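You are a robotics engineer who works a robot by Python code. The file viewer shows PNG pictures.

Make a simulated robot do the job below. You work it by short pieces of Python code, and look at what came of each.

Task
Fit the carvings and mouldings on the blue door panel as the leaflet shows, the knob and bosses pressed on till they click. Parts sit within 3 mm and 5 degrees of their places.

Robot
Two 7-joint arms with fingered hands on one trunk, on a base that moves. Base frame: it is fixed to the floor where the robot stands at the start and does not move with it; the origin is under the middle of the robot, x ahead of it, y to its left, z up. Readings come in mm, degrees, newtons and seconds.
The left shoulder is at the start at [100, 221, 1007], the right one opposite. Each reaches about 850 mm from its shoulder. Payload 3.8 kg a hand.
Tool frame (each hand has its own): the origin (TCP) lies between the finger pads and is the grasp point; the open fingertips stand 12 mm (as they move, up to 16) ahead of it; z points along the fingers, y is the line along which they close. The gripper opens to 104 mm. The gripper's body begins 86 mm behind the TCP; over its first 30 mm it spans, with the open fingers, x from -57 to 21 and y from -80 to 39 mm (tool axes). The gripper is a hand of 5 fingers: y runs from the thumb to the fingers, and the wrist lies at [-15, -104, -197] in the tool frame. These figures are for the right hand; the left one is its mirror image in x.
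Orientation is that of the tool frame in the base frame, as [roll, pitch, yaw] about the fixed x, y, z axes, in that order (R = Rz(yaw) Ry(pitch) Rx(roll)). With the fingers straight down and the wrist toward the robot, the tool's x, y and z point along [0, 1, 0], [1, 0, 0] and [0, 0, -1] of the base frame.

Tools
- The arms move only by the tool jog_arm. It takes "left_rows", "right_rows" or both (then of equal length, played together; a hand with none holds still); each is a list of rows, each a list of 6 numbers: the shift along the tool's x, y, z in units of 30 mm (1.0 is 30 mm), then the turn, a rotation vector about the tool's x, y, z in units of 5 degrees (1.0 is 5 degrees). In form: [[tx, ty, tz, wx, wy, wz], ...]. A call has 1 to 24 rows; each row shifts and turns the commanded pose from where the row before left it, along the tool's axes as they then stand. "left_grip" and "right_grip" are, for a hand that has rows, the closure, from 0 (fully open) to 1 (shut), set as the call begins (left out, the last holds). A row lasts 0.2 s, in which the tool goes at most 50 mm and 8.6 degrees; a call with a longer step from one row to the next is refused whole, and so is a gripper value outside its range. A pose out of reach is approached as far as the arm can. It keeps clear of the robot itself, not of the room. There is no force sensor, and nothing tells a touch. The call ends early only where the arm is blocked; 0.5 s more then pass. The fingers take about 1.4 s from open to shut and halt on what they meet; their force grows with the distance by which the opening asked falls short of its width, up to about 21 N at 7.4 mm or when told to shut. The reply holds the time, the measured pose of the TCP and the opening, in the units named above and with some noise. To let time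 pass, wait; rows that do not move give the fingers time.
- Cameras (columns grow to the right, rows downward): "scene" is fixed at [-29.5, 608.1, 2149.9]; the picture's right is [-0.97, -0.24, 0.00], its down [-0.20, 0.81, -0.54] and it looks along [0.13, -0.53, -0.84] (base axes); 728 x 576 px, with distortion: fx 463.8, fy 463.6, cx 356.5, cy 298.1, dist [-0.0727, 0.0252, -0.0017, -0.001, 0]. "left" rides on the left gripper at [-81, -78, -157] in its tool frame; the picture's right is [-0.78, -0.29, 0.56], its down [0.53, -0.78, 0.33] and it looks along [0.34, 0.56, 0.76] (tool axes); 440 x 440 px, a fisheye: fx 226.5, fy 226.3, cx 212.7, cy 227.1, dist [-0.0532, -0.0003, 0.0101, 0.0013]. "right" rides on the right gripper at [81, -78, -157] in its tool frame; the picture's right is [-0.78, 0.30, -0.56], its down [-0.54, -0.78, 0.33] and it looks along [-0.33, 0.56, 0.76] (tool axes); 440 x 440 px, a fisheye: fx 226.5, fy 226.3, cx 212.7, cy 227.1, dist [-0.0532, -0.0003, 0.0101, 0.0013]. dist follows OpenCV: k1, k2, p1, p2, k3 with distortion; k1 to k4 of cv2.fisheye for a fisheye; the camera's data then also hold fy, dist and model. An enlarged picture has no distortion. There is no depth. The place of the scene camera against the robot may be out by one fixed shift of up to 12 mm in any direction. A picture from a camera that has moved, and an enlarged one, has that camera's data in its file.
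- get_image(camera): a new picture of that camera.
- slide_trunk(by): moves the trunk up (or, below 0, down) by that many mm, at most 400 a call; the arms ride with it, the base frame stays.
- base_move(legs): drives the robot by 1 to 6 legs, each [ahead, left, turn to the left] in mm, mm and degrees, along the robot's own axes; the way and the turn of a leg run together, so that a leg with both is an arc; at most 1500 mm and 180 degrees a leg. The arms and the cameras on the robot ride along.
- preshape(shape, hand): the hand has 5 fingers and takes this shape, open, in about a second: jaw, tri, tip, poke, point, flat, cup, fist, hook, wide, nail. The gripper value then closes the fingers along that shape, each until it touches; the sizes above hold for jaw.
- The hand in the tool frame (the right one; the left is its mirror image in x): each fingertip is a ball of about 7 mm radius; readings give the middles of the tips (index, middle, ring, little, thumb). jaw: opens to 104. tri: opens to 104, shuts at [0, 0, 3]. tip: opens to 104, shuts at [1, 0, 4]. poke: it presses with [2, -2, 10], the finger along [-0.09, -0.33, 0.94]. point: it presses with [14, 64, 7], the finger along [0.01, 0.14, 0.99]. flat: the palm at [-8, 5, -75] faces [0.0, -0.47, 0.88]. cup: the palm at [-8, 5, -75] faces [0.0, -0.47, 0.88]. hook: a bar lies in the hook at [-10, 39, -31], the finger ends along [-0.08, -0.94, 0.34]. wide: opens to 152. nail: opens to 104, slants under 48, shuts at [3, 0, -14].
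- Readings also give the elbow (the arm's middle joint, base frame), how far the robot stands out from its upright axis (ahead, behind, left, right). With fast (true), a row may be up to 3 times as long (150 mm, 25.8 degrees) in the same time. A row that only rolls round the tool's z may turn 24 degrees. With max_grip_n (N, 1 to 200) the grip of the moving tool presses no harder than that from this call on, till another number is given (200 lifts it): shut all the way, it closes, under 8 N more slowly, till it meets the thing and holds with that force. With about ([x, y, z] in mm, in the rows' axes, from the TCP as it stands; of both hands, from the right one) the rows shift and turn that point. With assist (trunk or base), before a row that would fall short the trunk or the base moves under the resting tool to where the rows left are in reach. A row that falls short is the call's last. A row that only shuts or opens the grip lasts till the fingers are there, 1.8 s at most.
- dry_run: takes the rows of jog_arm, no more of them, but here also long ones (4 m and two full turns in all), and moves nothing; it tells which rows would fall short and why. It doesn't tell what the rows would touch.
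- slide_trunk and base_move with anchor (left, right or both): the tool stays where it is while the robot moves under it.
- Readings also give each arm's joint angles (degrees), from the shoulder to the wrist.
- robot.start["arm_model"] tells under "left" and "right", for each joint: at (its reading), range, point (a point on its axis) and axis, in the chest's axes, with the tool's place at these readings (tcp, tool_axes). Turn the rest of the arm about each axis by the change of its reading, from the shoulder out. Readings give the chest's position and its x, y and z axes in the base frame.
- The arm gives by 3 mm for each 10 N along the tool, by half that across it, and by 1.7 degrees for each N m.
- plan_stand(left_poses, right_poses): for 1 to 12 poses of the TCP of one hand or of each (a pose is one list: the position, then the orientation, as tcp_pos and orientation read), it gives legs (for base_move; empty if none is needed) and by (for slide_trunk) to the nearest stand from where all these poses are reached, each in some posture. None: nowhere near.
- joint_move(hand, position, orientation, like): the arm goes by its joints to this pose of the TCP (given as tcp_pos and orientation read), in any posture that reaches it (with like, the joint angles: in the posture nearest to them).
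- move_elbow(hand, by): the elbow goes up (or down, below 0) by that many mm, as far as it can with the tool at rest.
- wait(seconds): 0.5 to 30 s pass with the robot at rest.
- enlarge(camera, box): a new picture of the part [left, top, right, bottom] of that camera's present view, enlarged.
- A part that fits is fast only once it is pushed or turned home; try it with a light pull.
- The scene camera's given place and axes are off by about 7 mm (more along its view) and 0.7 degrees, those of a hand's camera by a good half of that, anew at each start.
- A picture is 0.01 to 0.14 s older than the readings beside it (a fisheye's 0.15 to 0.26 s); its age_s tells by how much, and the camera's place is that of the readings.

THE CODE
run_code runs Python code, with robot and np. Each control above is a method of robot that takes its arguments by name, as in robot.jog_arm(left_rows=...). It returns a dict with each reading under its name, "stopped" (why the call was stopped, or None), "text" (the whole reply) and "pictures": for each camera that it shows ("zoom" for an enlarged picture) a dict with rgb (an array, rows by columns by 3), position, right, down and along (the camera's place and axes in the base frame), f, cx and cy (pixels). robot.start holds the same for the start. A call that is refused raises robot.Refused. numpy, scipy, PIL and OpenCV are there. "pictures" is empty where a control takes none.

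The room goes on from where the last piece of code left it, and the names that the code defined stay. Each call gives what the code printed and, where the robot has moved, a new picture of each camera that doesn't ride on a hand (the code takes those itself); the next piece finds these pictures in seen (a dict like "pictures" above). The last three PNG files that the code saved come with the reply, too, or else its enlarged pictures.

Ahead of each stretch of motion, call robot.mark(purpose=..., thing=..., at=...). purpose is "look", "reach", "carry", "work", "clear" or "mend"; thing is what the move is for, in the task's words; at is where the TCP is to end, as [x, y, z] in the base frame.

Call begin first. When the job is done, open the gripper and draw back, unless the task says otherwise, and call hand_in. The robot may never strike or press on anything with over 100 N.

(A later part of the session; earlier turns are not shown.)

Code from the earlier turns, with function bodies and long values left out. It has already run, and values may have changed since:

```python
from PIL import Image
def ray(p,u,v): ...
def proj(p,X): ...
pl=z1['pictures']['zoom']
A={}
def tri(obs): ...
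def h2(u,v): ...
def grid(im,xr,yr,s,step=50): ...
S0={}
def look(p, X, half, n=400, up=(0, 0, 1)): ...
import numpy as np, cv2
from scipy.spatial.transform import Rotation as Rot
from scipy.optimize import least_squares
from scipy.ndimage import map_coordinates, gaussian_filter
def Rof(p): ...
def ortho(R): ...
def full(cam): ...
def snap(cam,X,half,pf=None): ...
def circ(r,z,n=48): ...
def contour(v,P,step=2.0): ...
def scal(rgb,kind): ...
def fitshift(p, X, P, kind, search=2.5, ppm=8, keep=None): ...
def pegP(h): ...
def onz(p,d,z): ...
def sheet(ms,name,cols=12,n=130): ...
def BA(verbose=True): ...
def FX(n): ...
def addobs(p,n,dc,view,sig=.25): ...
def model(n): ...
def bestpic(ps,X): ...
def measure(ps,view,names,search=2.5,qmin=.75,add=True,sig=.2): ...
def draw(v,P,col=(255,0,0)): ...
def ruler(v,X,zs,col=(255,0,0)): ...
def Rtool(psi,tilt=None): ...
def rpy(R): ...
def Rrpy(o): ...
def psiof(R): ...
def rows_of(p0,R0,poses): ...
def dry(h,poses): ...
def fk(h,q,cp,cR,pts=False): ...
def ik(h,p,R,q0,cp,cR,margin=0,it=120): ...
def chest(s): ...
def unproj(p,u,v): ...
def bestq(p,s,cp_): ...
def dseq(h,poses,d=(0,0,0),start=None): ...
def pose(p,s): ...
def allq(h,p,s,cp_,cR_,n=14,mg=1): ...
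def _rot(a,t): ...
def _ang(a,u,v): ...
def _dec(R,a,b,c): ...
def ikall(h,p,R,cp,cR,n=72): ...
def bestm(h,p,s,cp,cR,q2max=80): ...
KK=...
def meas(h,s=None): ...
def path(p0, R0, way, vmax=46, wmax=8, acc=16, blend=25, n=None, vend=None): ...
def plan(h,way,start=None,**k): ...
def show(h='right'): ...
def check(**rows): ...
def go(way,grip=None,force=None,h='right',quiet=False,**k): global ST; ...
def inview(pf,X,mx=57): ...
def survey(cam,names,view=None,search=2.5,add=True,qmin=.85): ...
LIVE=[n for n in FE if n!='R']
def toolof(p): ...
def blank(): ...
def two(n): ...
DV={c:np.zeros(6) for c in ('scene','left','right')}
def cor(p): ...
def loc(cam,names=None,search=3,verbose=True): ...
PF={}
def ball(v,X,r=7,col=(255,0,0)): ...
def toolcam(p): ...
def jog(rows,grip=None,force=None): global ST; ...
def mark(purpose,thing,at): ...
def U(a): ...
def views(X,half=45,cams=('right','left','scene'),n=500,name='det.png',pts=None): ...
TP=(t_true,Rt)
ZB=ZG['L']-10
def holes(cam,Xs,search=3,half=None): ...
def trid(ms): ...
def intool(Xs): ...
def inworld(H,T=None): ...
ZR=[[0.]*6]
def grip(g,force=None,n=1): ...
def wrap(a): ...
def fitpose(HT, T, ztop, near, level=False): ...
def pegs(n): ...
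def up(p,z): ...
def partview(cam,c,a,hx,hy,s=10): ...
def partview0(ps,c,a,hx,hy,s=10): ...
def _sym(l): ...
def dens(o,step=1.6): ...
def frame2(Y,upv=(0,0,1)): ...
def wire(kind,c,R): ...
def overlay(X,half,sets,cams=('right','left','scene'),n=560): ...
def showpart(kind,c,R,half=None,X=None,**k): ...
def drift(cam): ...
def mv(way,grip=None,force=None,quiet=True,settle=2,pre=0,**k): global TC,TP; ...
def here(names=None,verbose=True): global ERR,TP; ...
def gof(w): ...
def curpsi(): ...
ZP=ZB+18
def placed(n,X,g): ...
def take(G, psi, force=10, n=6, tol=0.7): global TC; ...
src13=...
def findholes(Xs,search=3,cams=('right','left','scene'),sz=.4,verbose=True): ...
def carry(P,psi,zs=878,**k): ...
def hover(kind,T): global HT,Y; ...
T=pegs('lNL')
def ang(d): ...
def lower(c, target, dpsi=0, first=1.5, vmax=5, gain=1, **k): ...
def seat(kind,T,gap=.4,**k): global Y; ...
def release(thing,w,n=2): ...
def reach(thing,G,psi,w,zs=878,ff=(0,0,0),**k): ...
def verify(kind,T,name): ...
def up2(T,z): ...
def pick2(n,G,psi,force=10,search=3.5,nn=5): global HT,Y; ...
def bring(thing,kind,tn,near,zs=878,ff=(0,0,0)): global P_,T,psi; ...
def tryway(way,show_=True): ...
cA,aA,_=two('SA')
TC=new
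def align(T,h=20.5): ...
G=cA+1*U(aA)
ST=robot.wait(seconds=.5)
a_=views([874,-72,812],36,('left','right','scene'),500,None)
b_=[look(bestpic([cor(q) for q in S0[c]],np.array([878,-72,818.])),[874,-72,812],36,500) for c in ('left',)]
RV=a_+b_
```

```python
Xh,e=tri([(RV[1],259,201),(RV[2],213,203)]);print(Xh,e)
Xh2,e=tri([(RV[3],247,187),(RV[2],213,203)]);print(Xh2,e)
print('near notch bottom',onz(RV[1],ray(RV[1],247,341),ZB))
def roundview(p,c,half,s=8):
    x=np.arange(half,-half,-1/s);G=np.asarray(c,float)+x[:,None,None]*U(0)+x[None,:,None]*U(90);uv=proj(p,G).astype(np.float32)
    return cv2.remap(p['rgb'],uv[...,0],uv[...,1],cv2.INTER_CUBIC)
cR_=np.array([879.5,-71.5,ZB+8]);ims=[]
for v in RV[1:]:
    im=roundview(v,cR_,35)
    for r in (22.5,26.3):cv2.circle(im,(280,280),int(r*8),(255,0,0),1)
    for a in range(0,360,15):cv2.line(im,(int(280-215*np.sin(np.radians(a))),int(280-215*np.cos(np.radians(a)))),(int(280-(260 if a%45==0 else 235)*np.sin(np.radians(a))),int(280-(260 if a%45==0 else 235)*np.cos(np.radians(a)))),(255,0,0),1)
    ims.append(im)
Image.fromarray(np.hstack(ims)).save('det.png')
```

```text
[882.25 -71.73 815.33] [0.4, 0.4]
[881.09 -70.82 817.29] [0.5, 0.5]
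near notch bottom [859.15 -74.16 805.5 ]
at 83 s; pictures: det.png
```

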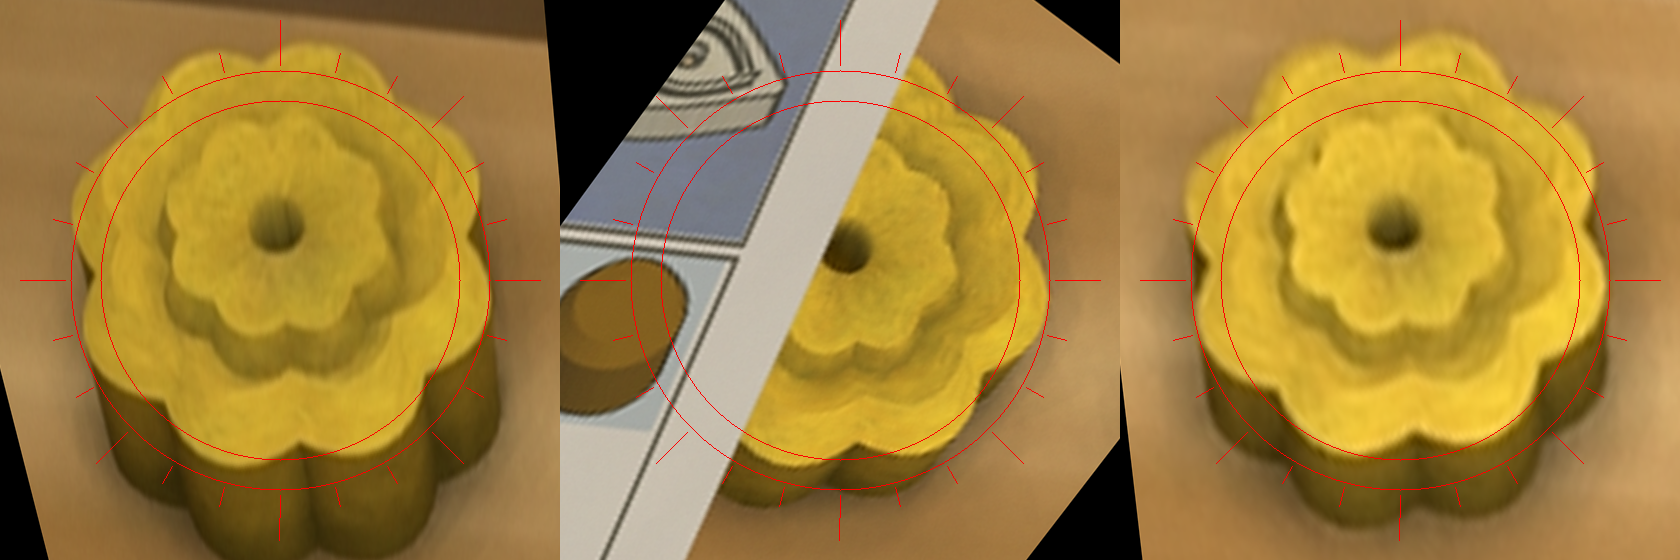

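```python
cRo=np.array([882.,-71.5,ZB+11])
for s in (30,52.5):
    tryway([(up(TC[0],878),-6),(up(cRo,870),s),(cRo,s)])
    print(robot.dry_run(right_rows=rows_of(*TC,[(up(TC[0],878),Rtool(-6)),(up(cRo,870),Rtool(s)),(cRo,Rtool(s))]))['text'].split('\n')[0][200:])
cp,cR=chest(ST)
for by in (0,-50,-80,-110):
    f=by/-190;cp_=cp+f*np.array([72*.8,0,-203]);cR_=Rot.from_euler('y',4.1+14.4*f*.8,degrees=True).as_matrix()
    print(by,*['%2d'%bestm('right',p,s,cp_,cR_)[0] for p,s in [(cRo+[0,0,5],30),(cRo+[0,0,5],52.5),([767,-43,822],60)]+KK[12:]])
# leaflet edge from the present right view
pr=full('right');Image.fromarray(pr['rgb']).resize((660,660),Image.BICUBIC).save('det.png')
print(tri([(cor(pl),412,31),(cor(A['r1']),*h2(492,160))]),tri([(pl,621,204),(A['r1'],*h2(401,458))]))
```

```text
right hand would fall short: row 3 (row 3: the arm is stretched; short by 35.0 mm and 0.0 degrees; the last pose is in reach with the trunk moved by -150.0 mm; with assist the robot looks for a place from which the rows are in reach)
from which the rows are in reach)
right hand would fall short: row 2, 3 (row 2: the arm is stretched; short by 18.0 mm and 3.0 degrees; the last pose is in reach with the trunk moved by -150.0 mm; with assist the robot looks for a place from which the rows are in reach)
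ce from which the rows are in reach)
0 -1 -1 40 52 45 36 38 26 20 43 51 33 36 37 10 39
-50 30 -1 45 59 58 28 39 17 11 49 43 33 44 30  2 44
-80 35 29 48 59 64 24 39 13  7 51 39 32 43 27 -1 46
-110 38 34 50 56 64 20 38  9  3 50 36 30 42 24 -1 48
(array([ 840.32,   -0.9 , 1059.88]), [1.2, 1.2]) (array([692.31,  14.01, 801.51]), [0.6, 0.6])
at 83 s; pictures: scene, det.png
```

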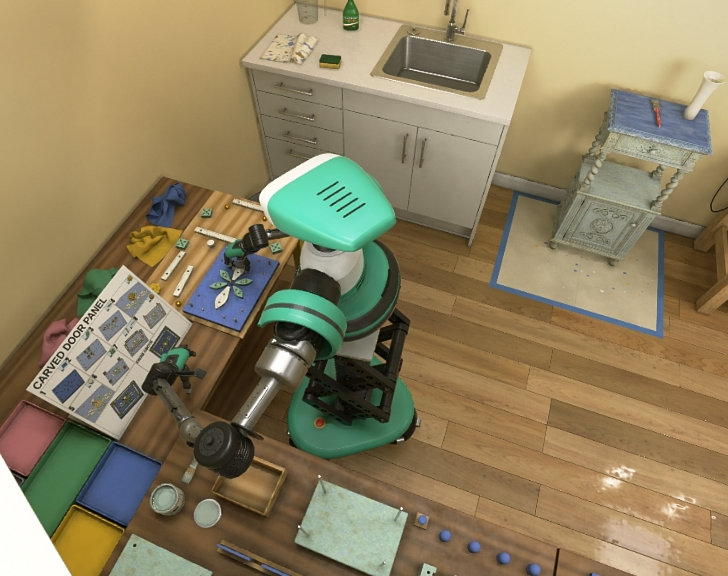

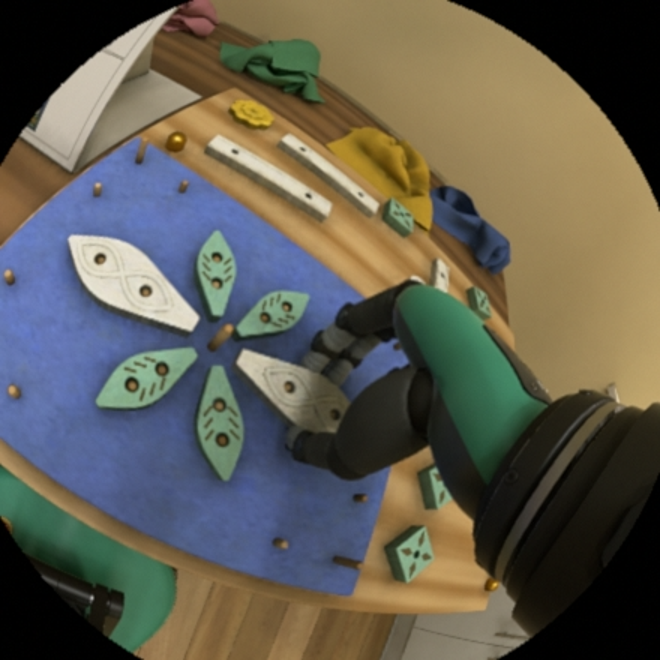

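```python
release('second scroll carving',46)
mark('reach','rosette carving',cRo)
ff=np.array([1.5,1.5,-2.4])
mv([(up(TC[0],852),curpsi())],settle=0,acc=10)
mv([(up(TC[0],882),curpsi()),([790,-115,882],52.5)],grip=gof(59.5),settle=0)
ST=robot.slide_trunk(by=-140,anchor='both');show();show('left');print(ST['chest position'])
ST=robot.wait(seconds=.5)
here();PF['left'],_=loc('left');verify('S',T,'right scroll')
tryway([(up(cRo,870),52.5),(cRo,52.5)])
blank()
```

```text
open 47.5 tips [[9.0, 32.8, 4.3], [-9.6, 29.8, 3.5], [0.4, -31.5, 3.0]] tcp [608.5, -219.1, 839.1]
t 91.6 right [ 792.8 -113.1  883.6] rpy [-179.8, 0.1, 142.7] psi 52.7 open 59.0 q [ 66  18 -32  90  54 -88 -12] elb [ 506 -364  914] 
   tips [[8.3, 36.6, 3.7], [-9.3, 36.6, 4.5], [-24.6, -6.7, -54.8], [-35.9, -8.6, -61.4], [0.1, -38.1, 2.7]]
t 91.6 left [590.4 199.6 881.3] rpy [-180.0, -0.2, 20.1] psi -69.9 open 103.7 q [ 98  95 -83 126 116 -63 -44] elb [ 275  452 1067] 
   tips [[-5.9, 58.4, 3.2], [11.5, 59.5, 4.2], [27.8, 60.1, -0.7], [43.0, 58.0, -18.7], [0.0, -58.7, 2.5]]
[227.9, -63.9, 1076.8]
right n 9 dv [-1.72 -0.09 -1.6   0.08  0.03 -0.03] res 0.13 []
  tool [ 790.77 -113.12  878.06] psi 52.82 err [ 0.77  1.88 -3.94] [0.07 0.12 0.32] reading-map [ 1.63 -0.68  5.74]
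left n 16 dv [ 0.03  0.93 -0.11  0.01 -0.03 -0.04] res 0.14 []
right scroll vs pegs [[-0.6, -0.1, 0.3], [-0.6, -0.2, 0.0]]
every row is in reach
at 92 s; pictures: scene, x.png
```

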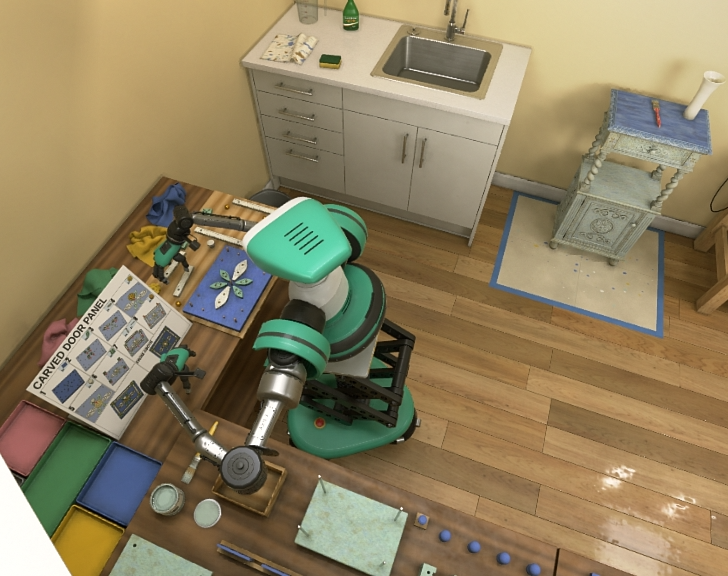

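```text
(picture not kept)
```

```python
def rosette(phase,step=3):
    th=np.arange(0,360,step);rl=11.2;rc=26.6-rl;d=np.radians((th+22.5)%45-22.5)
    r=rc*np.cos(d)+np.sqrt(rl**2-(rc*np.sin(d))**2)
    return np.array([r_*U(t+phase) for r_,t in zip(r,th)])
print(np.linalg.norm(rosette(0,22.5),axis=1)[:2])
p=snap('right',cRo,45);im=roundview(p,[882,-71.5,ZB+8],35,10)
for q in rosette(30):cv2.circle(im,(int(350-q[1]*10),int(350-q[0]*10)),1,(255,0,0),-1)
v=look(p,[882,-71.5,ZB+6],35,700);draw(v,rosette(30)+[882,-71.5,ZB+8]);draw(v,rosette(30)+[882,-71.5,ZB],(0,0,255));draw(v,circ(3.4,0,20)+[882,-71.5,ZB+10.5])
Image.fromarray(np.hstack([im,v['rgb']])).save('det.png')
```

```text
[26.6  23.75]
at 92 s; pictures: det.png
```

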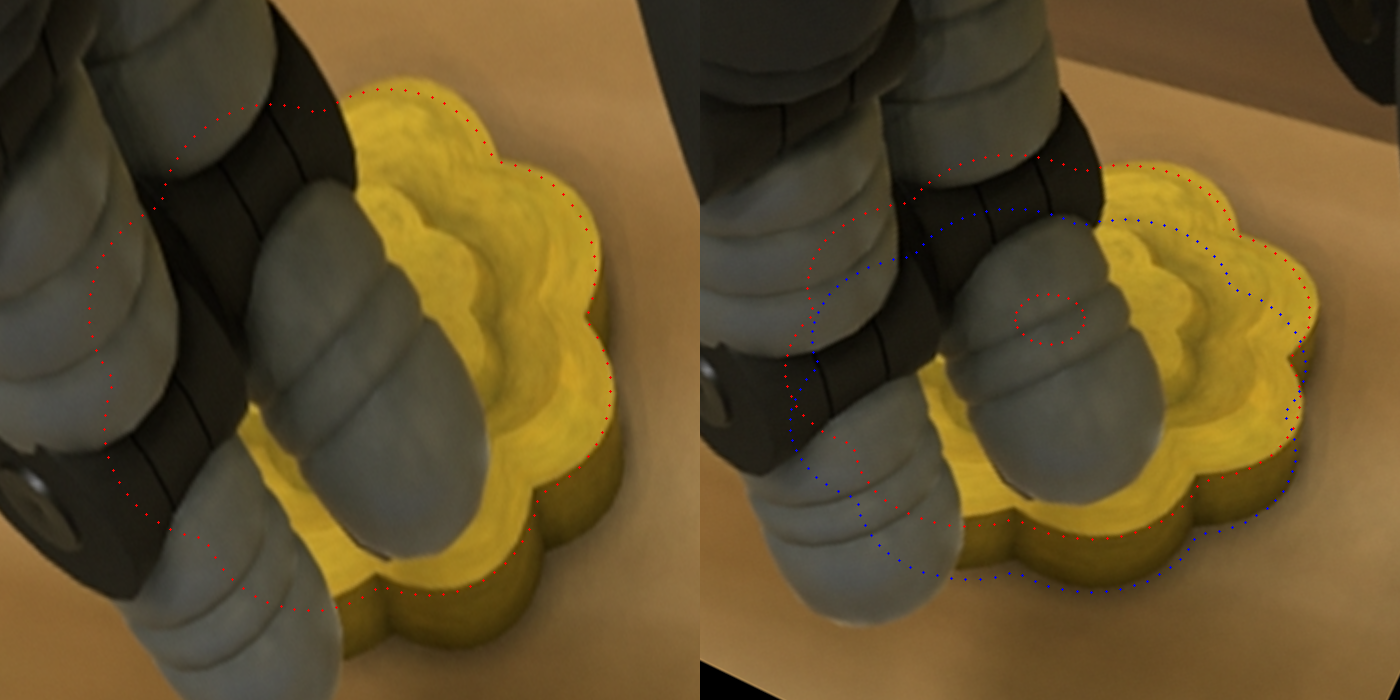

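```python
src15=r'''
def edgefit(P,N,c,R,cams,scalar,half,sz=.4,st=1.,search=(2.5,1.5,.8,.8),holeP=None,gmin=2.,verbose=True,sign=-1):
    # P,N: model points and outward normals (part frame); returns c,R
    c0=np.array(c,float);R0=R;x=np.zeros(6);V=[]
    for cam in cams:
        pf=full(cam)
        if not inview(pf,c0,62):continue
        v=look(snap(cam,c0,half*1.25,pf),c0,half,int(half*16));g=gaussian_filter(scalar(v['rgb'].astype(float)),1.3);v['gy'],v['gx']=np.gradient(g);v['cam']=cam;V.append(v)
    def pose(x): return c0+x[:3],Rot.from_rotvec(np.radians(x[3:])).as_matrix()@R0
    for sr in search:
        c,R=pose(x);D=[]
        for v in V:
            W=c+P@R.T;Tn=np.cross(N,[0,0,1.])@R.T;uv=proj(v,W);t=proj(v,W+.1*Tn)-uv;n=np.stack([t[:,1],-t[:,0]],1);n/=np.linalg.norm(n,axis=1)[:,None]
            n*=np.sign(((proj(v,W+.1*N@R.T)-uv)*n).sum(1))[:,None]
            ts=np.arange(-sr*8,sr*8+.1,.25);Q=uv[:,None]+n[:,None]*ts[None,:,None]
            gx=map_coordinates(v['gx'],[Q[...,1],Q[...,0]],order=1);gy=map_coordinates(v['gy'],[Q[...,1],Q[...,0]],order=1)
            pr=sign*(gx*n[:,:1]+gy*n[:,1:]);tg=np.abs(-gx*n[:,1:]+gy*n[:,:1]);pr=pr*(tg<.45*np.abs(pr))
            k=(pr*(1-.4*np.abs(ts)/ts[-1])).argmax(1);mx=pr[np.arange(len(k)),k];ok=(mx>gmin)&(k>0)&(k<len(ts)-1)
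            D.append((v,ok,n,uv+n*ts[k][:,None]))
        def rs(x):
            c,R=pose(x);return [((proj(v,c+P[ok]@R.T)-q[ok])*n[ok]).sum(1)/8 for v,ok,n,q in D]
        def res(x):
            r=np.concatenate([r/{'right':.25,'left':.35,'scene':.45}[d[0]['cam']] for r,d in zip(rs(x),D)])/max(1,sr*.6)
            return np.r_[np.sign(r)*np.sqrt(np.log1p(r*r))*.7,x/[5,5,sz,st,st,8]]
        x=least_squares(res,x).x
    c,R=pose(x)
    if verbose:print('  edgefit d',x,*['%s %d/%d'%(d[0]['cam'][0],(np.abs(r)<.3).sum(),len(P)) for r,d in zip(rs(x),D)])
    return c,R
def normals(P):
    t=np.roll(P,-1,0)-np.roll(P,1,0);n=np.cross(t,[0,0,1.]);n/=np.linalg.norm(n,axis=1)[:,None]
    return n*np.sign((n*P).sum(1).mean())
def Rz(a): return Rot.from_euler('z',a,degrees=True).as_matrix()
def yaw(R): return ang(R[:,0])
RP=rosette(0,2.5);RN=normals(RP);k_=np.abs((np.arange(0,360,2.5)+22.5)%45-22.5)<21;RP=RP[k_];RN=RN[k_]
def fitros(c,R,cams=('right',),**k): return edgefit(RP,RN,c,R,cams,lambda f:f[...,1]-f[...,2],36,**k)
def showros(c,R,**k): return overlay(c-[0,0,3],36,[(c+RP@R.T,(255,0,0)),(c+(RP-[0,0,8.2])@R.T,(0,255,255)),(c+(circ(3.4,2.3,20))@R.T,(255,0,0))],**k)
'''
exec(src15)
cr,Rr=fitros(np.array([882.7,-71.7,ZB+8.2]),Rz(30),('right','scene'),sz=1,st=.1);print(cr,cr[2]-ZB,yaw(Rr))
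G=up(cr,ZB+10.8);psi=yaw(Rr)+22.5
mv([(up(G-ERR[0],870),psi),(G-ERR[0]+[0,0,14],psi)],vend=6,settle=3,quiet=False)
here()
cr,Rr=fitros(up(cr,ZB+8.2),Rr,('right',),sz=.05,st=.1);print(cr,yaw(Rr))
VV=showros(cr,Rr,cams=('right','scene'))
```

```text
edgefit d [ 0.38  0.11 -0.5   0.   -0.02 -1.72] r 59/136 s 48/136
[883.08 -71.59 813.2 ] 7.698318633089343 28.276597320652733
t 94.2 right [884.1 -70.8 834.7] rpy [-179.9, -0.1, 141.1] psi 51.1 open 59.0 q [ 76   5 -36  55  50 -74 -24] elb [ 538 -291  955] 
   tips [[8.3, 36.6, 3.7], [-9.3, 36.6, 4.5], [-24.6, -6.7, -54.8], [-35.9, -8.6, -61.4], [0.1, -38.1, 2.7]]
right n 4 dv [-1.24 -0.31 -0.66  0.07 -0.12 -0.06] res 0.07 []
  tool [884.13 -71.28 828.91] psi 51.25 err [ 1.82  2.18 -5.33] [0.16 0.21 0.47] reading-map [-0.03  0.48  5.79]
  edgefit d [-0.02 -0.01 -0.   -0.01  0.02  0.01] r 117/136
[883.05 -71.6  813.7 ] 28.28571269434489
at 94 s; pictures: scene, det.png
```

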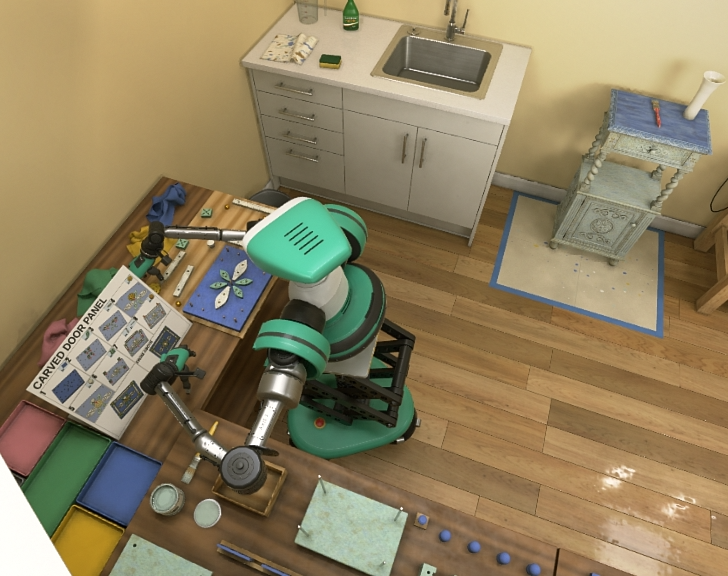

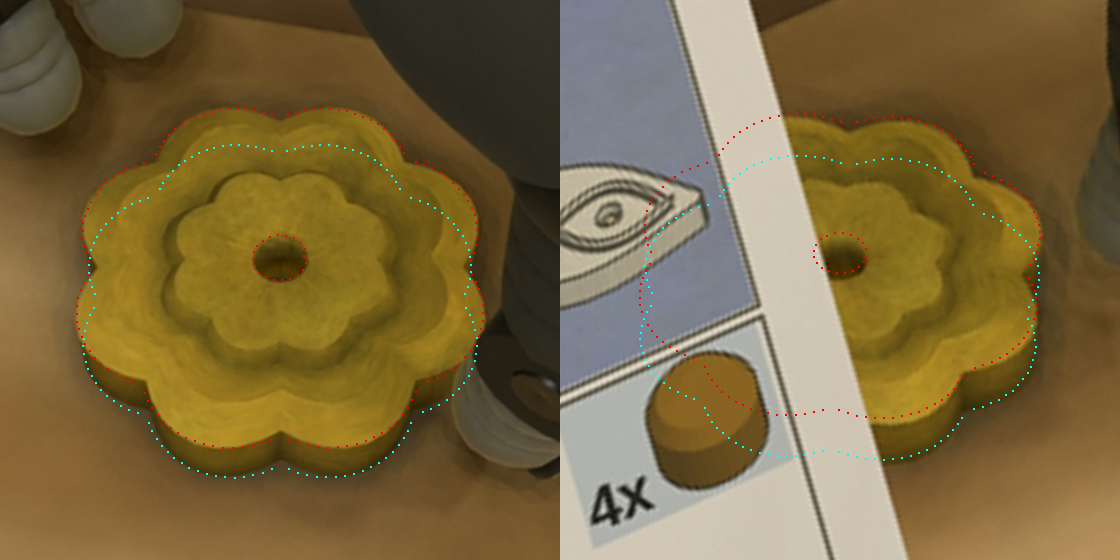

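```python
G=up(cr,ZB+10.4)-0.5*U(psi);psi=yaw(Rr)+22.5
lower(TP[0],G,wrap(psi-psiof(TP[1])),settle=0)
grip(1.0,8,n=7)
here()
cr,Rr=fitros(up(cr,ZB+8.0),Rr,('right',),sz=.05,st=.1);print(cr,yaw(Rr))
CT=(TP[1].T@(cr-TP[0]),TP[1].T@Rr);print(CT[0])
VV=showros(cr,Rr,cams=('right','scene'),n=450)
```

```text
corr [ -1.39  -0.71 -13.  ] -0.46
open 44.3 tips [[8.5, 27.9, 3.4], [-9.3, 28.9, 4.0], [-0.1, -29.7, 3.3]] tcp [882.5, -72.9, 821.0]
right n 4 dv [-0.93 -1.05  0.79  0.18 -0.08 -0.09] res 0.10 []
  tool [882.14 -72.13 816.45] psi 50.77 err [ 1.22  2.04 -4.78] [0.28 0.15 0.46] reading-map [ 0.36 -0.77  4.55]
  edgefit d [-0.65 -1.57 -0.01  0.    0.05  1.64] r 57/136
[882.41 -73.17 813.5 ] 29.92338192793331
[-0.88 -0.64  2.95]
at 97 s; pictures: scene, det.png
```

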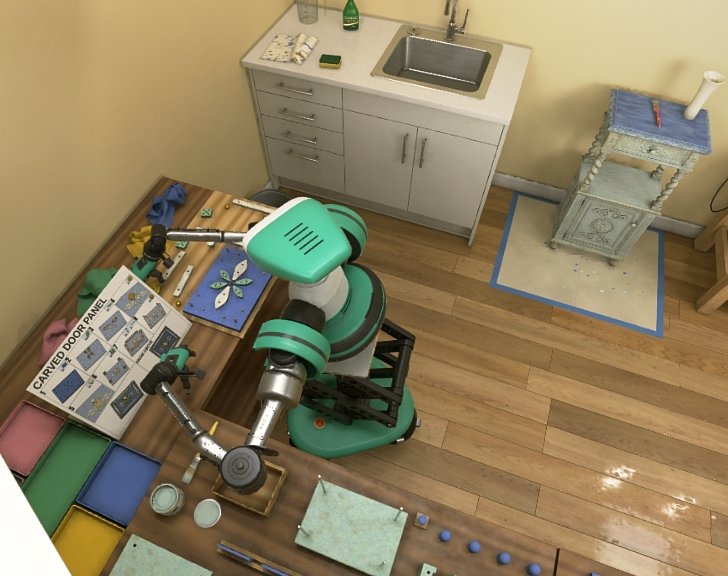

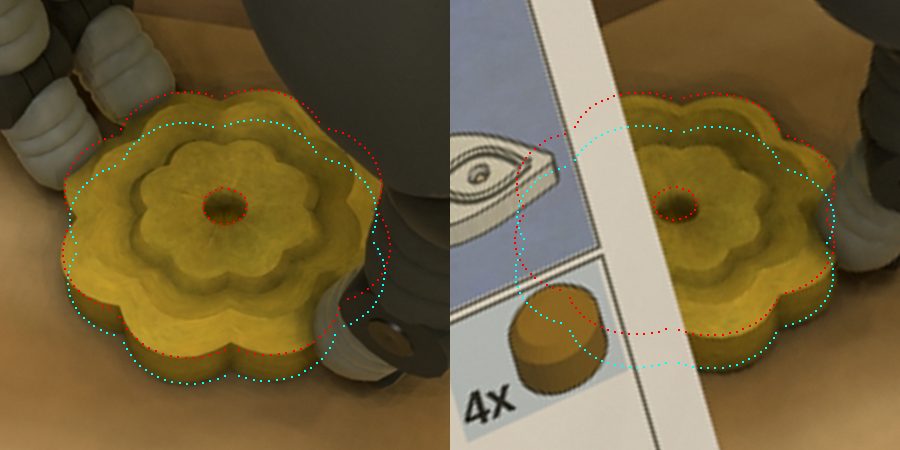

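```python
mark('carry','rosette carving',up(FX('C'),ZP+21))
mv([(up(TC[0],886),curpsi()),([790,-120,890],55)],acc=8,settle=0)
print(ST['right_opening'])
if ST['right_opening']>38:
    ST=robot.slide_trunk(by=140,anchor='both');show();print(ST['chest position'])
    here()
    c0=inworld(CT[0]);cr,Rr=fitros(c0,TP[1]@CT[1],('right','scene'),sz=.5,st=1.5)
    VV=showros(cr,Rr,n=450)
```

```text
44.0
t 102.4 right [ 791.9 -120.1  890.5] rpy [-179.6, 0.0, 145.3] psi 55.3 open 43.3 q [ 52  16 -39  69  56 -69 -29] elb [ 450 -350 1042] 
   tips [[8.5, 27.9, 3.4], [-9.3, 28.9, 4.0], [-25.4, -3.6, -66.1], [-36.8, -5.9, -71.3], [0.7, -29.4, 2.6]]
[181.8, -64.5, 1220.7]
right n 9 dv [-1.02 -0.75 -1.75  0.05  0.09 -0.03] res 0.13 []
  tool [ 791.   -119.19  884.81] psi 55.35 err [ 1.    0.81 -5.19] [-0.16  0.18  0.35] reading-map [ 0.9  -0.91  5.69]
  edgefit d [-0.58  0.01 -0.6   0.35  1.5  -0.86] r 47/136 s 82/136
at 102 s; pictures: scene, det.png
```

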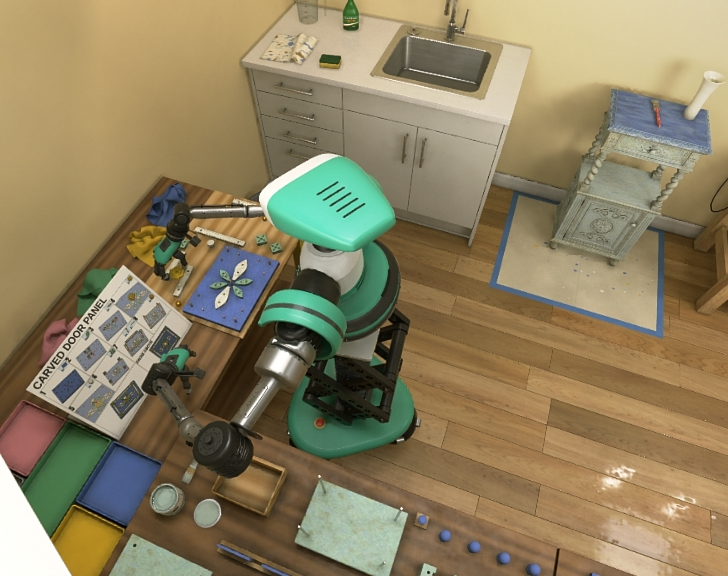

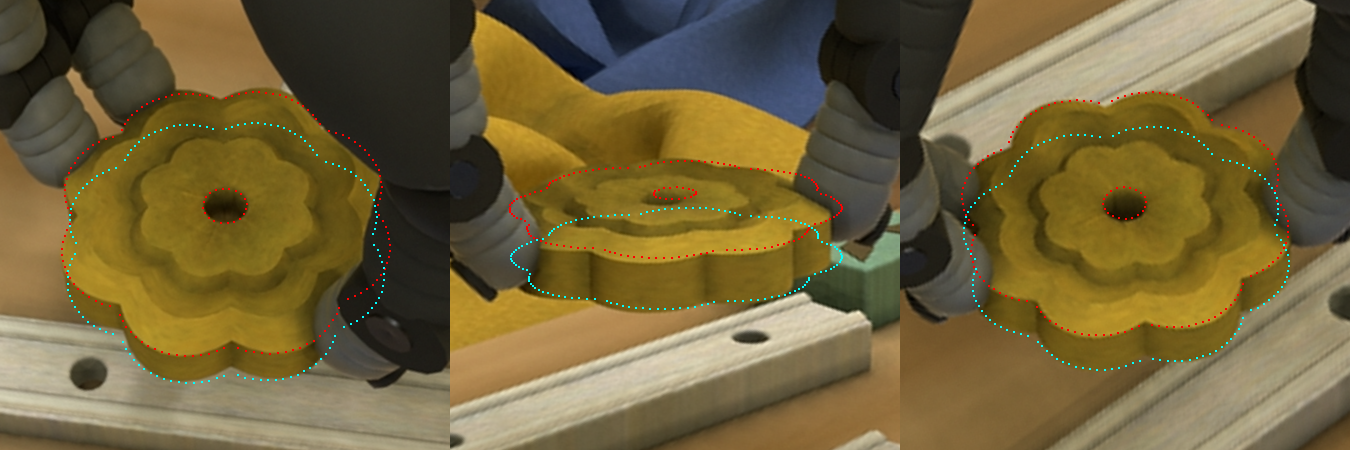

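```python
CT=(TP[1].T@(cr-TP[0]),TP[1].T@Rr)
PA=ang(FX('KFL')-FX('KNL'))/2+ang(FX('KFR')-FX('KNR'))/2;print('panel axis',PA,ang(FX('KFL')-FX('KFR'))-90)
def onepose(CT,target,yaw_t,period,near):
    y0=yaw(Rtool(0)@CT[1]);psi=yaw_t-y0;psi=near+((psi-near+period/2)%period-period/2)
    return np.asarray(target)-Rtool(psi)@CT[0],psi
P_,psi=onepose(CT,up(FX('C'),ZP+29+8+4.5),PA,45,15);print(P_,psi)
LIVE.remove('C')
mv([(up(P_-ERR[0],888),psi),(P_-ERR[0],psi)],vend=5,settle=3,quiet=False)
here();PF['left'],_=loc('left')
cr,Rr=fitros(inworld(CT[0]),TP[1]@CT[1],('right','left','scene'),sz=.5,st=1.5)
print('to peg',cr-up(FX('C'),ZP),'yaw',(yaw(Rr)-PA+22.5)%45-22.5,'up',Rr[:,2])
VV=showros(cr,Rr,n=450)
```

```text
panel axis -6.195945865784216 -6.181794906783068
[ 615.45 -153.01  868.55] 15.498144991571138
t 104.9 right [ 615.6 -152.9  873.8] rpy [-179.5, 0.1, 105.5] psi 15.5 open 43.5 q [ 19  32 -37 124  17 -81  33] elb [ 309 -427  976] 
   tips [[8.5, 27.9, 3.4], [-9.1, 28.5, 4.0], [-25.4, -4.0, -64.7], [-36.8, -5.9, -71.3], [0.2, -29.8, 4.0]]
right n 15 dv [-0.63  1.5  -0.42  0.31 -0.14 -0.4 ] res 0.08 []
  tool [ 614.72 -152.49  870.09] psi 16.05 err [ 0.27  1.33 -3.65] [-0.13  0.37  0.55] reading-map [ 0.88 -0.41  3.71]
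left n 17 dv [ 0.28  0.74 -1.23  0.09  0.11  0.02] res 0.13 []
  edgefit d [-0.37  0.14  0.92 -0.4  -0.48  0.15] r 62/136 l 73/136 s 68/136
to peg [-1.12  0.64 43.96] yaw 0.6909955996691437 up [ 0.02 -0.01  1.  ]
at 105 s; pictures: scene, det.png
```

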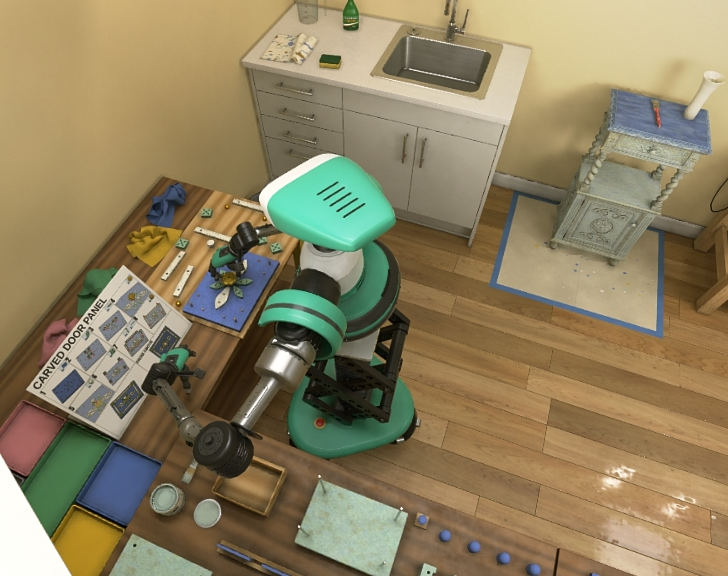

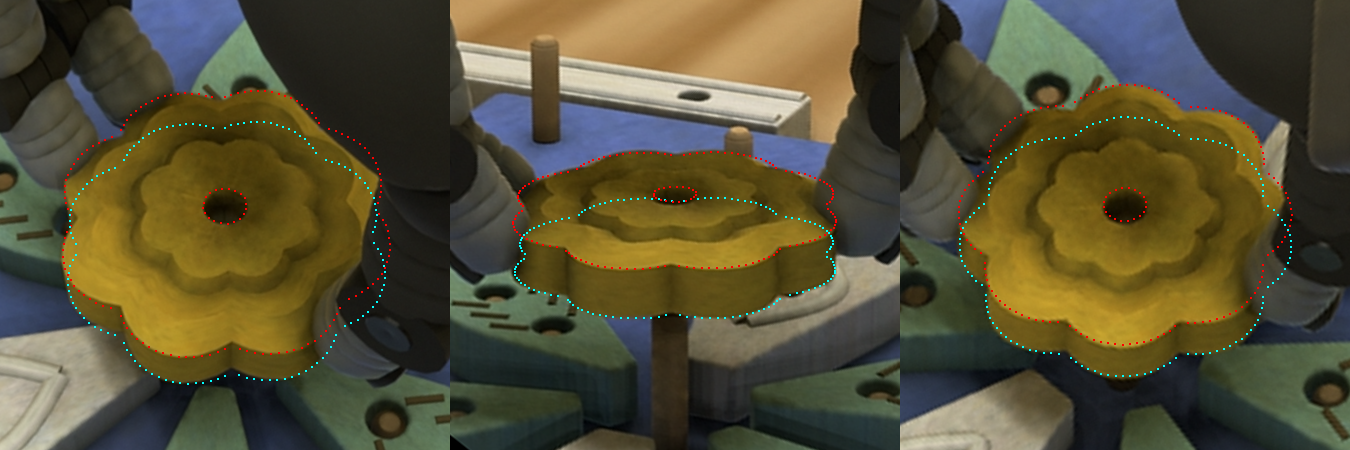

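```python
CT=(TP[1].T@(cr-TP[0]),TP[1].T@Rr)
def rosmeas(cams=('right','left','scene')):
    global cr,Rr,CT
    here();PF['left'],_=loc('left',verbose=False)
    cr,Rr=fitros(inworld(CT[0]),TP[1]@CT[1],cams,sz=.5,st=1.5);CT=(TP[1].T@(cr-TP[0]),TP[1].T@Rr)
    print('to peg',cr-up(FX('C'),ZP),'bottom',(cr-8*Rr[:,2]-up(FX('C'),ZP)),'yaw %.1f'%((yaw(Rr)-PA+22.5)%45-22.5),'up',Rr[:,2],'CT',CT[0])
    return showros(cr,Rr,n=420)
lower(cr-8*Rr[:,2],up(FX('C'),ZP+29+1.5),-.7,settle=3)
VV=rosmeas()
```

```text
corr [ 1.25 -0.7  -5.46] -0.70
right n 15 dv [-0.77  0.02  0.45 -0.03  0.05 -0.03] res 0.08 []
  tool [ 616.93 -154.82  864.79] psi 15.06 err [ 1.23 -0.29 -3.5 ] [-0.12  0.38  0.26] reading-map [ 1.17 -0.38  3.71]
  edgefit d [-0.09 -0.81 -0.11 -0.88 -1.02  0.57] r 54/136 l 86/136 s 75/136
to peg [ 0.99 -2.48 38.55] bottom [ 1.01 -2.54 30.55] yaw 0.3 up [-0.    0.01  1.  ] CT [-0.91 -1.58  2.74]
at 106 s; pictures: scene, det.png
```

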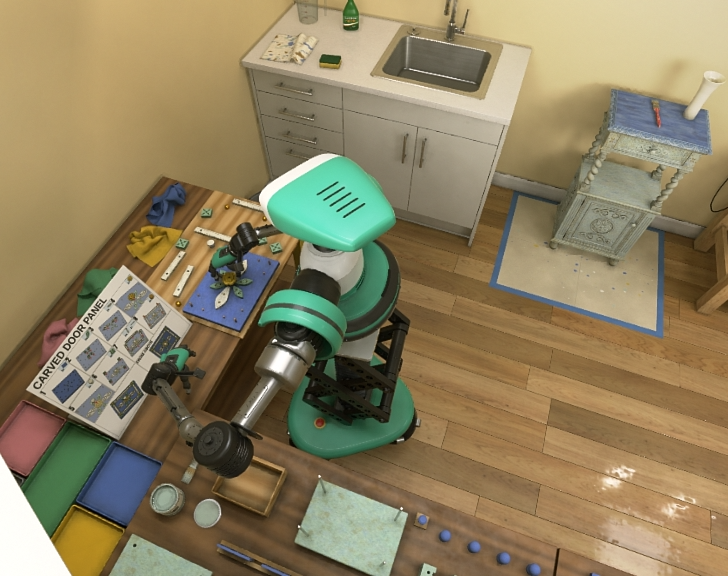

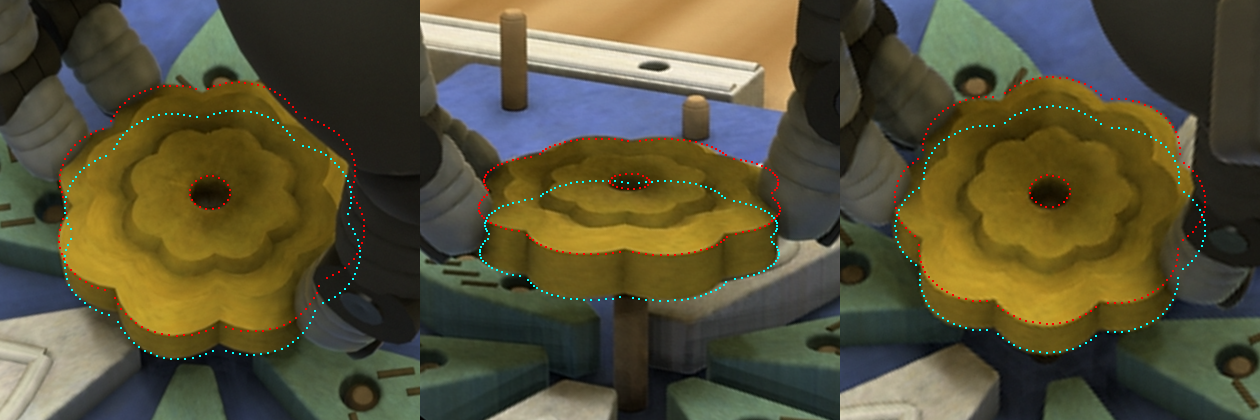

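```python
def soft(d):
    d=np.array(d,float);return np.sign(d)*np.maximum(np.abs(d)*.55,np.abs(d)-1.0)
def nudge(d,dz=0,dpsi=0,settle=3):
    global TC
    new=(TC[0]+np.r_[soft(d[:2]),dz],Rz(dpsi)@TC[1]);print('nudge',new[0]-TC[0])
    jog(rows_of(*TC,[new])+ZR*settle);TC=new
nudge(FX('C')-(cr-8*Rr[:,2]),-.4)
VV=rosmeas()
```

```text
nudge [-0.55  1.54 -0.4 ]
right n 15 dv [-1.3  -0.67 -0.38  0.03  0.07 -0.11] res 0.09 []
  tool [ 616.55 -152.69  864.49] psi 15.07 err [ 1.4  0.3 -3.4] [-0.12  0.36  0.27] reading-map [ 0.55 -0.31  5.21]
  edgefit d [-0.15  0.38  0.13 -0.1   0.21 -0.97] r 59/136 l 81/136 s 78/136
to peg [ 0.45  0.03 38.38] bottom [ 0.44 -0.04 30.38] yaw -0.7 up [0.   0.01 1.  ] CT [-0.5  -1.63  2.61]
at 107 s; pictures: scene, det.png
```

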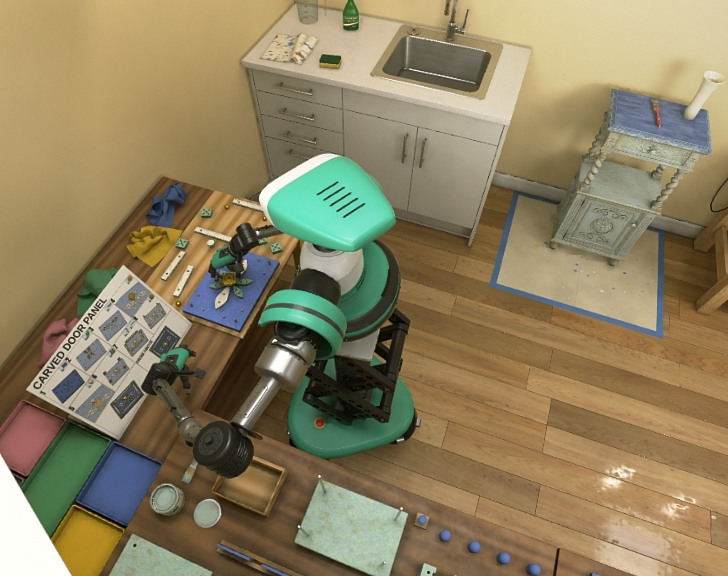

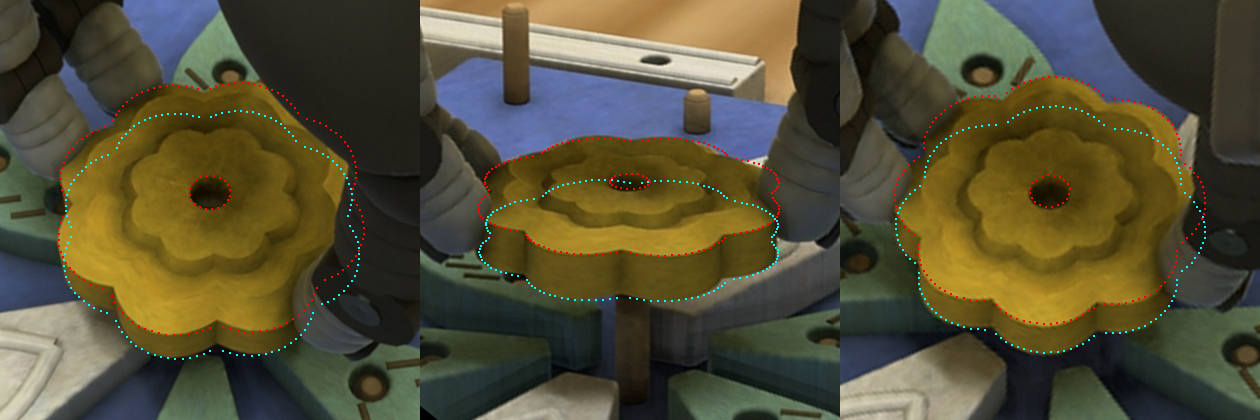

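```python
def down(dz,v=2.5,settle=2,**k): mv([(TC[0]-[0,0,dz],TC[1])],vmax=v,wmax=2,acc=2,settle=settle,**k)
z0=CT[0][2]
down(6.5)
VV=rosmeas()
if abs(CT[0][2]-z0)<.8 and Rr[2,2]>np.cos(np.radians(3)):
    down((cr[2]-8)-(ZP+10.4),v=4)
    VV=rosmeas()
```

```text
right n 14 dv [ 0.26  0.15 -1.69  0.    0.06 -0.02] res 0.06 []
  tool [ 616.14 -152.79  857.67] psi 15.09 err [ 0.99  0.2  -3.71] [-0.09  0.36  0.29] reading-map [ 1.26 -0.01  4.63]
  edgefit d [ 0.05  0.08 -0.19 -0.02 -0.16 -0.24] r 58/136 l 89/136 s 59/136
to peg [ 0.1   0.01 31.37] bottom [ 0.11 -0.06 23.37] yaw -0.9 up [-0.    0.01  1.  ] CT [-0.44 -1.56  2.8 ]
right n 14 dv [-2.18  0.79  0.27  0.07 -0.04  0.01] res 0.07 []
  tool [ 616.47 -152.56  845.06] psi 15.08 err [ 1.32  0.44 -3.35] [-0.08  0.32  0.28] reading-map [1.63 0.06 5.14]
  edgefit d [-0.01 -0.24  0.06  0.36  0.18  0.64] r 61/136 l 90/136 s 69/136
to peg [ 0.42  0.01 18.83] bottom [ 0.41 -0.02 10.83] yaw -0.3 up [0. 0. 1.] CT [-0.67 -1.63  2.74]
at 110 s; pictures: scene, det.png
```

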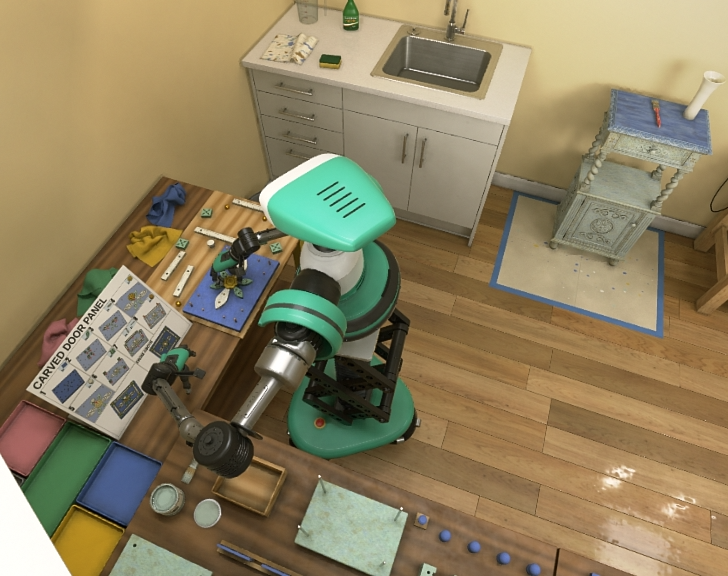

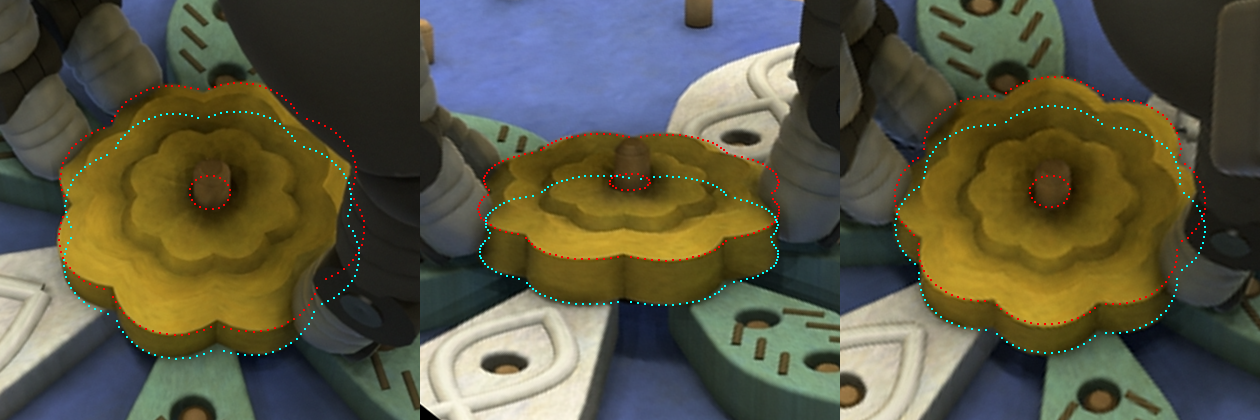

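```python
KP=circ(13.4,0,72);KN=KP/13.4
ck,_=edgefit(KP,KN,np.array([765,-301,ZB+24.]),np.eye(3),('left','scene','right'),lambda f:f[...,2],24,sz=5,st=.1,search=(4,2,1,.8));print(ck,ck[2]-ZB)
def knobwire(c,R=np.eye(3),H=24):
    return [(c+KP@R.T,(255,0,0)),(c+(KP-[0,0,8])@R.T,(0,255,255)),(c+circ(9,-H,40)@R.T,(255,255,0))]
a_=overlay(ck-[0,0,12],22,knobwire(ck,H=ck[2]-ZB),n=450)
BOSS={'b1':[767,-43],'b2':[775,-497],'b3':[615,-476],'b4':[481,-517]}
BP=np.vstack([circ(8.75,0),circ(8.75,8.5),circ(7.3,11.7),circ(4.2,14.2),circ(.5,15)])-[0,0,7]
ms=[]
for n,q in BOSS.items():
    o=[]
    for c in ('left','scene','right'):
        X=np.r_[q,ZB+7.];pf=full(c)
        if not inview(pf,X,60):continue
        p=snap(c,X,45,pf);m=fitshift(p,X,BP,'gold',7)
        if m:
            m['p']=p;ms.append((n+c[0],m));print(n,c,'q%.2f dr%.2f'%(m['q'],m['dr']),onz(p,m['d'],ZB+7))
Image.open('det.png').save('det0.png')
sheet(ms,'det.png',cols=6,n=240)
```

```text
edgefit d [-2.07 -5.12 -1.61 -0.01 -0.01  3.54] l 42/72 s 72/72 r 0/72
[ 762.93 -306.12  827.89] 22.388571051018175
b1 left q0.39 dr-0.19 [768.72 -40.22 812.5 ]
b1 scene q0.93 dr0.24 [769.47 -40.85 812.5 ]
b1 right q0.89 dr0.09 [769.5  -41.41 812.5 ]
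b2 left q0.17 dr-0.35 [ 780.65 -492.38  812.5 ]
b2 scene q0.94 dr0.14 [ 784.77 -499.97  812.5 ]
b2 right q0.09 dr0.17 [ 775.47 -501.14  812.5 ]
b3 left q0.69 dr-0.04 [ 618.18 -476.37  812.5 ]
b3 scene q0.72 dr0.17 [ 617.96 -478.78  812.5 ]
b3 right q0.50 dr0.06 [ 618.24 -478.53  812.5 ]
b4 left q0.77 dr0.09 [ 484.54 -519.63  812.5 ]
at 110 s; pictures: det0.png, det.png
```

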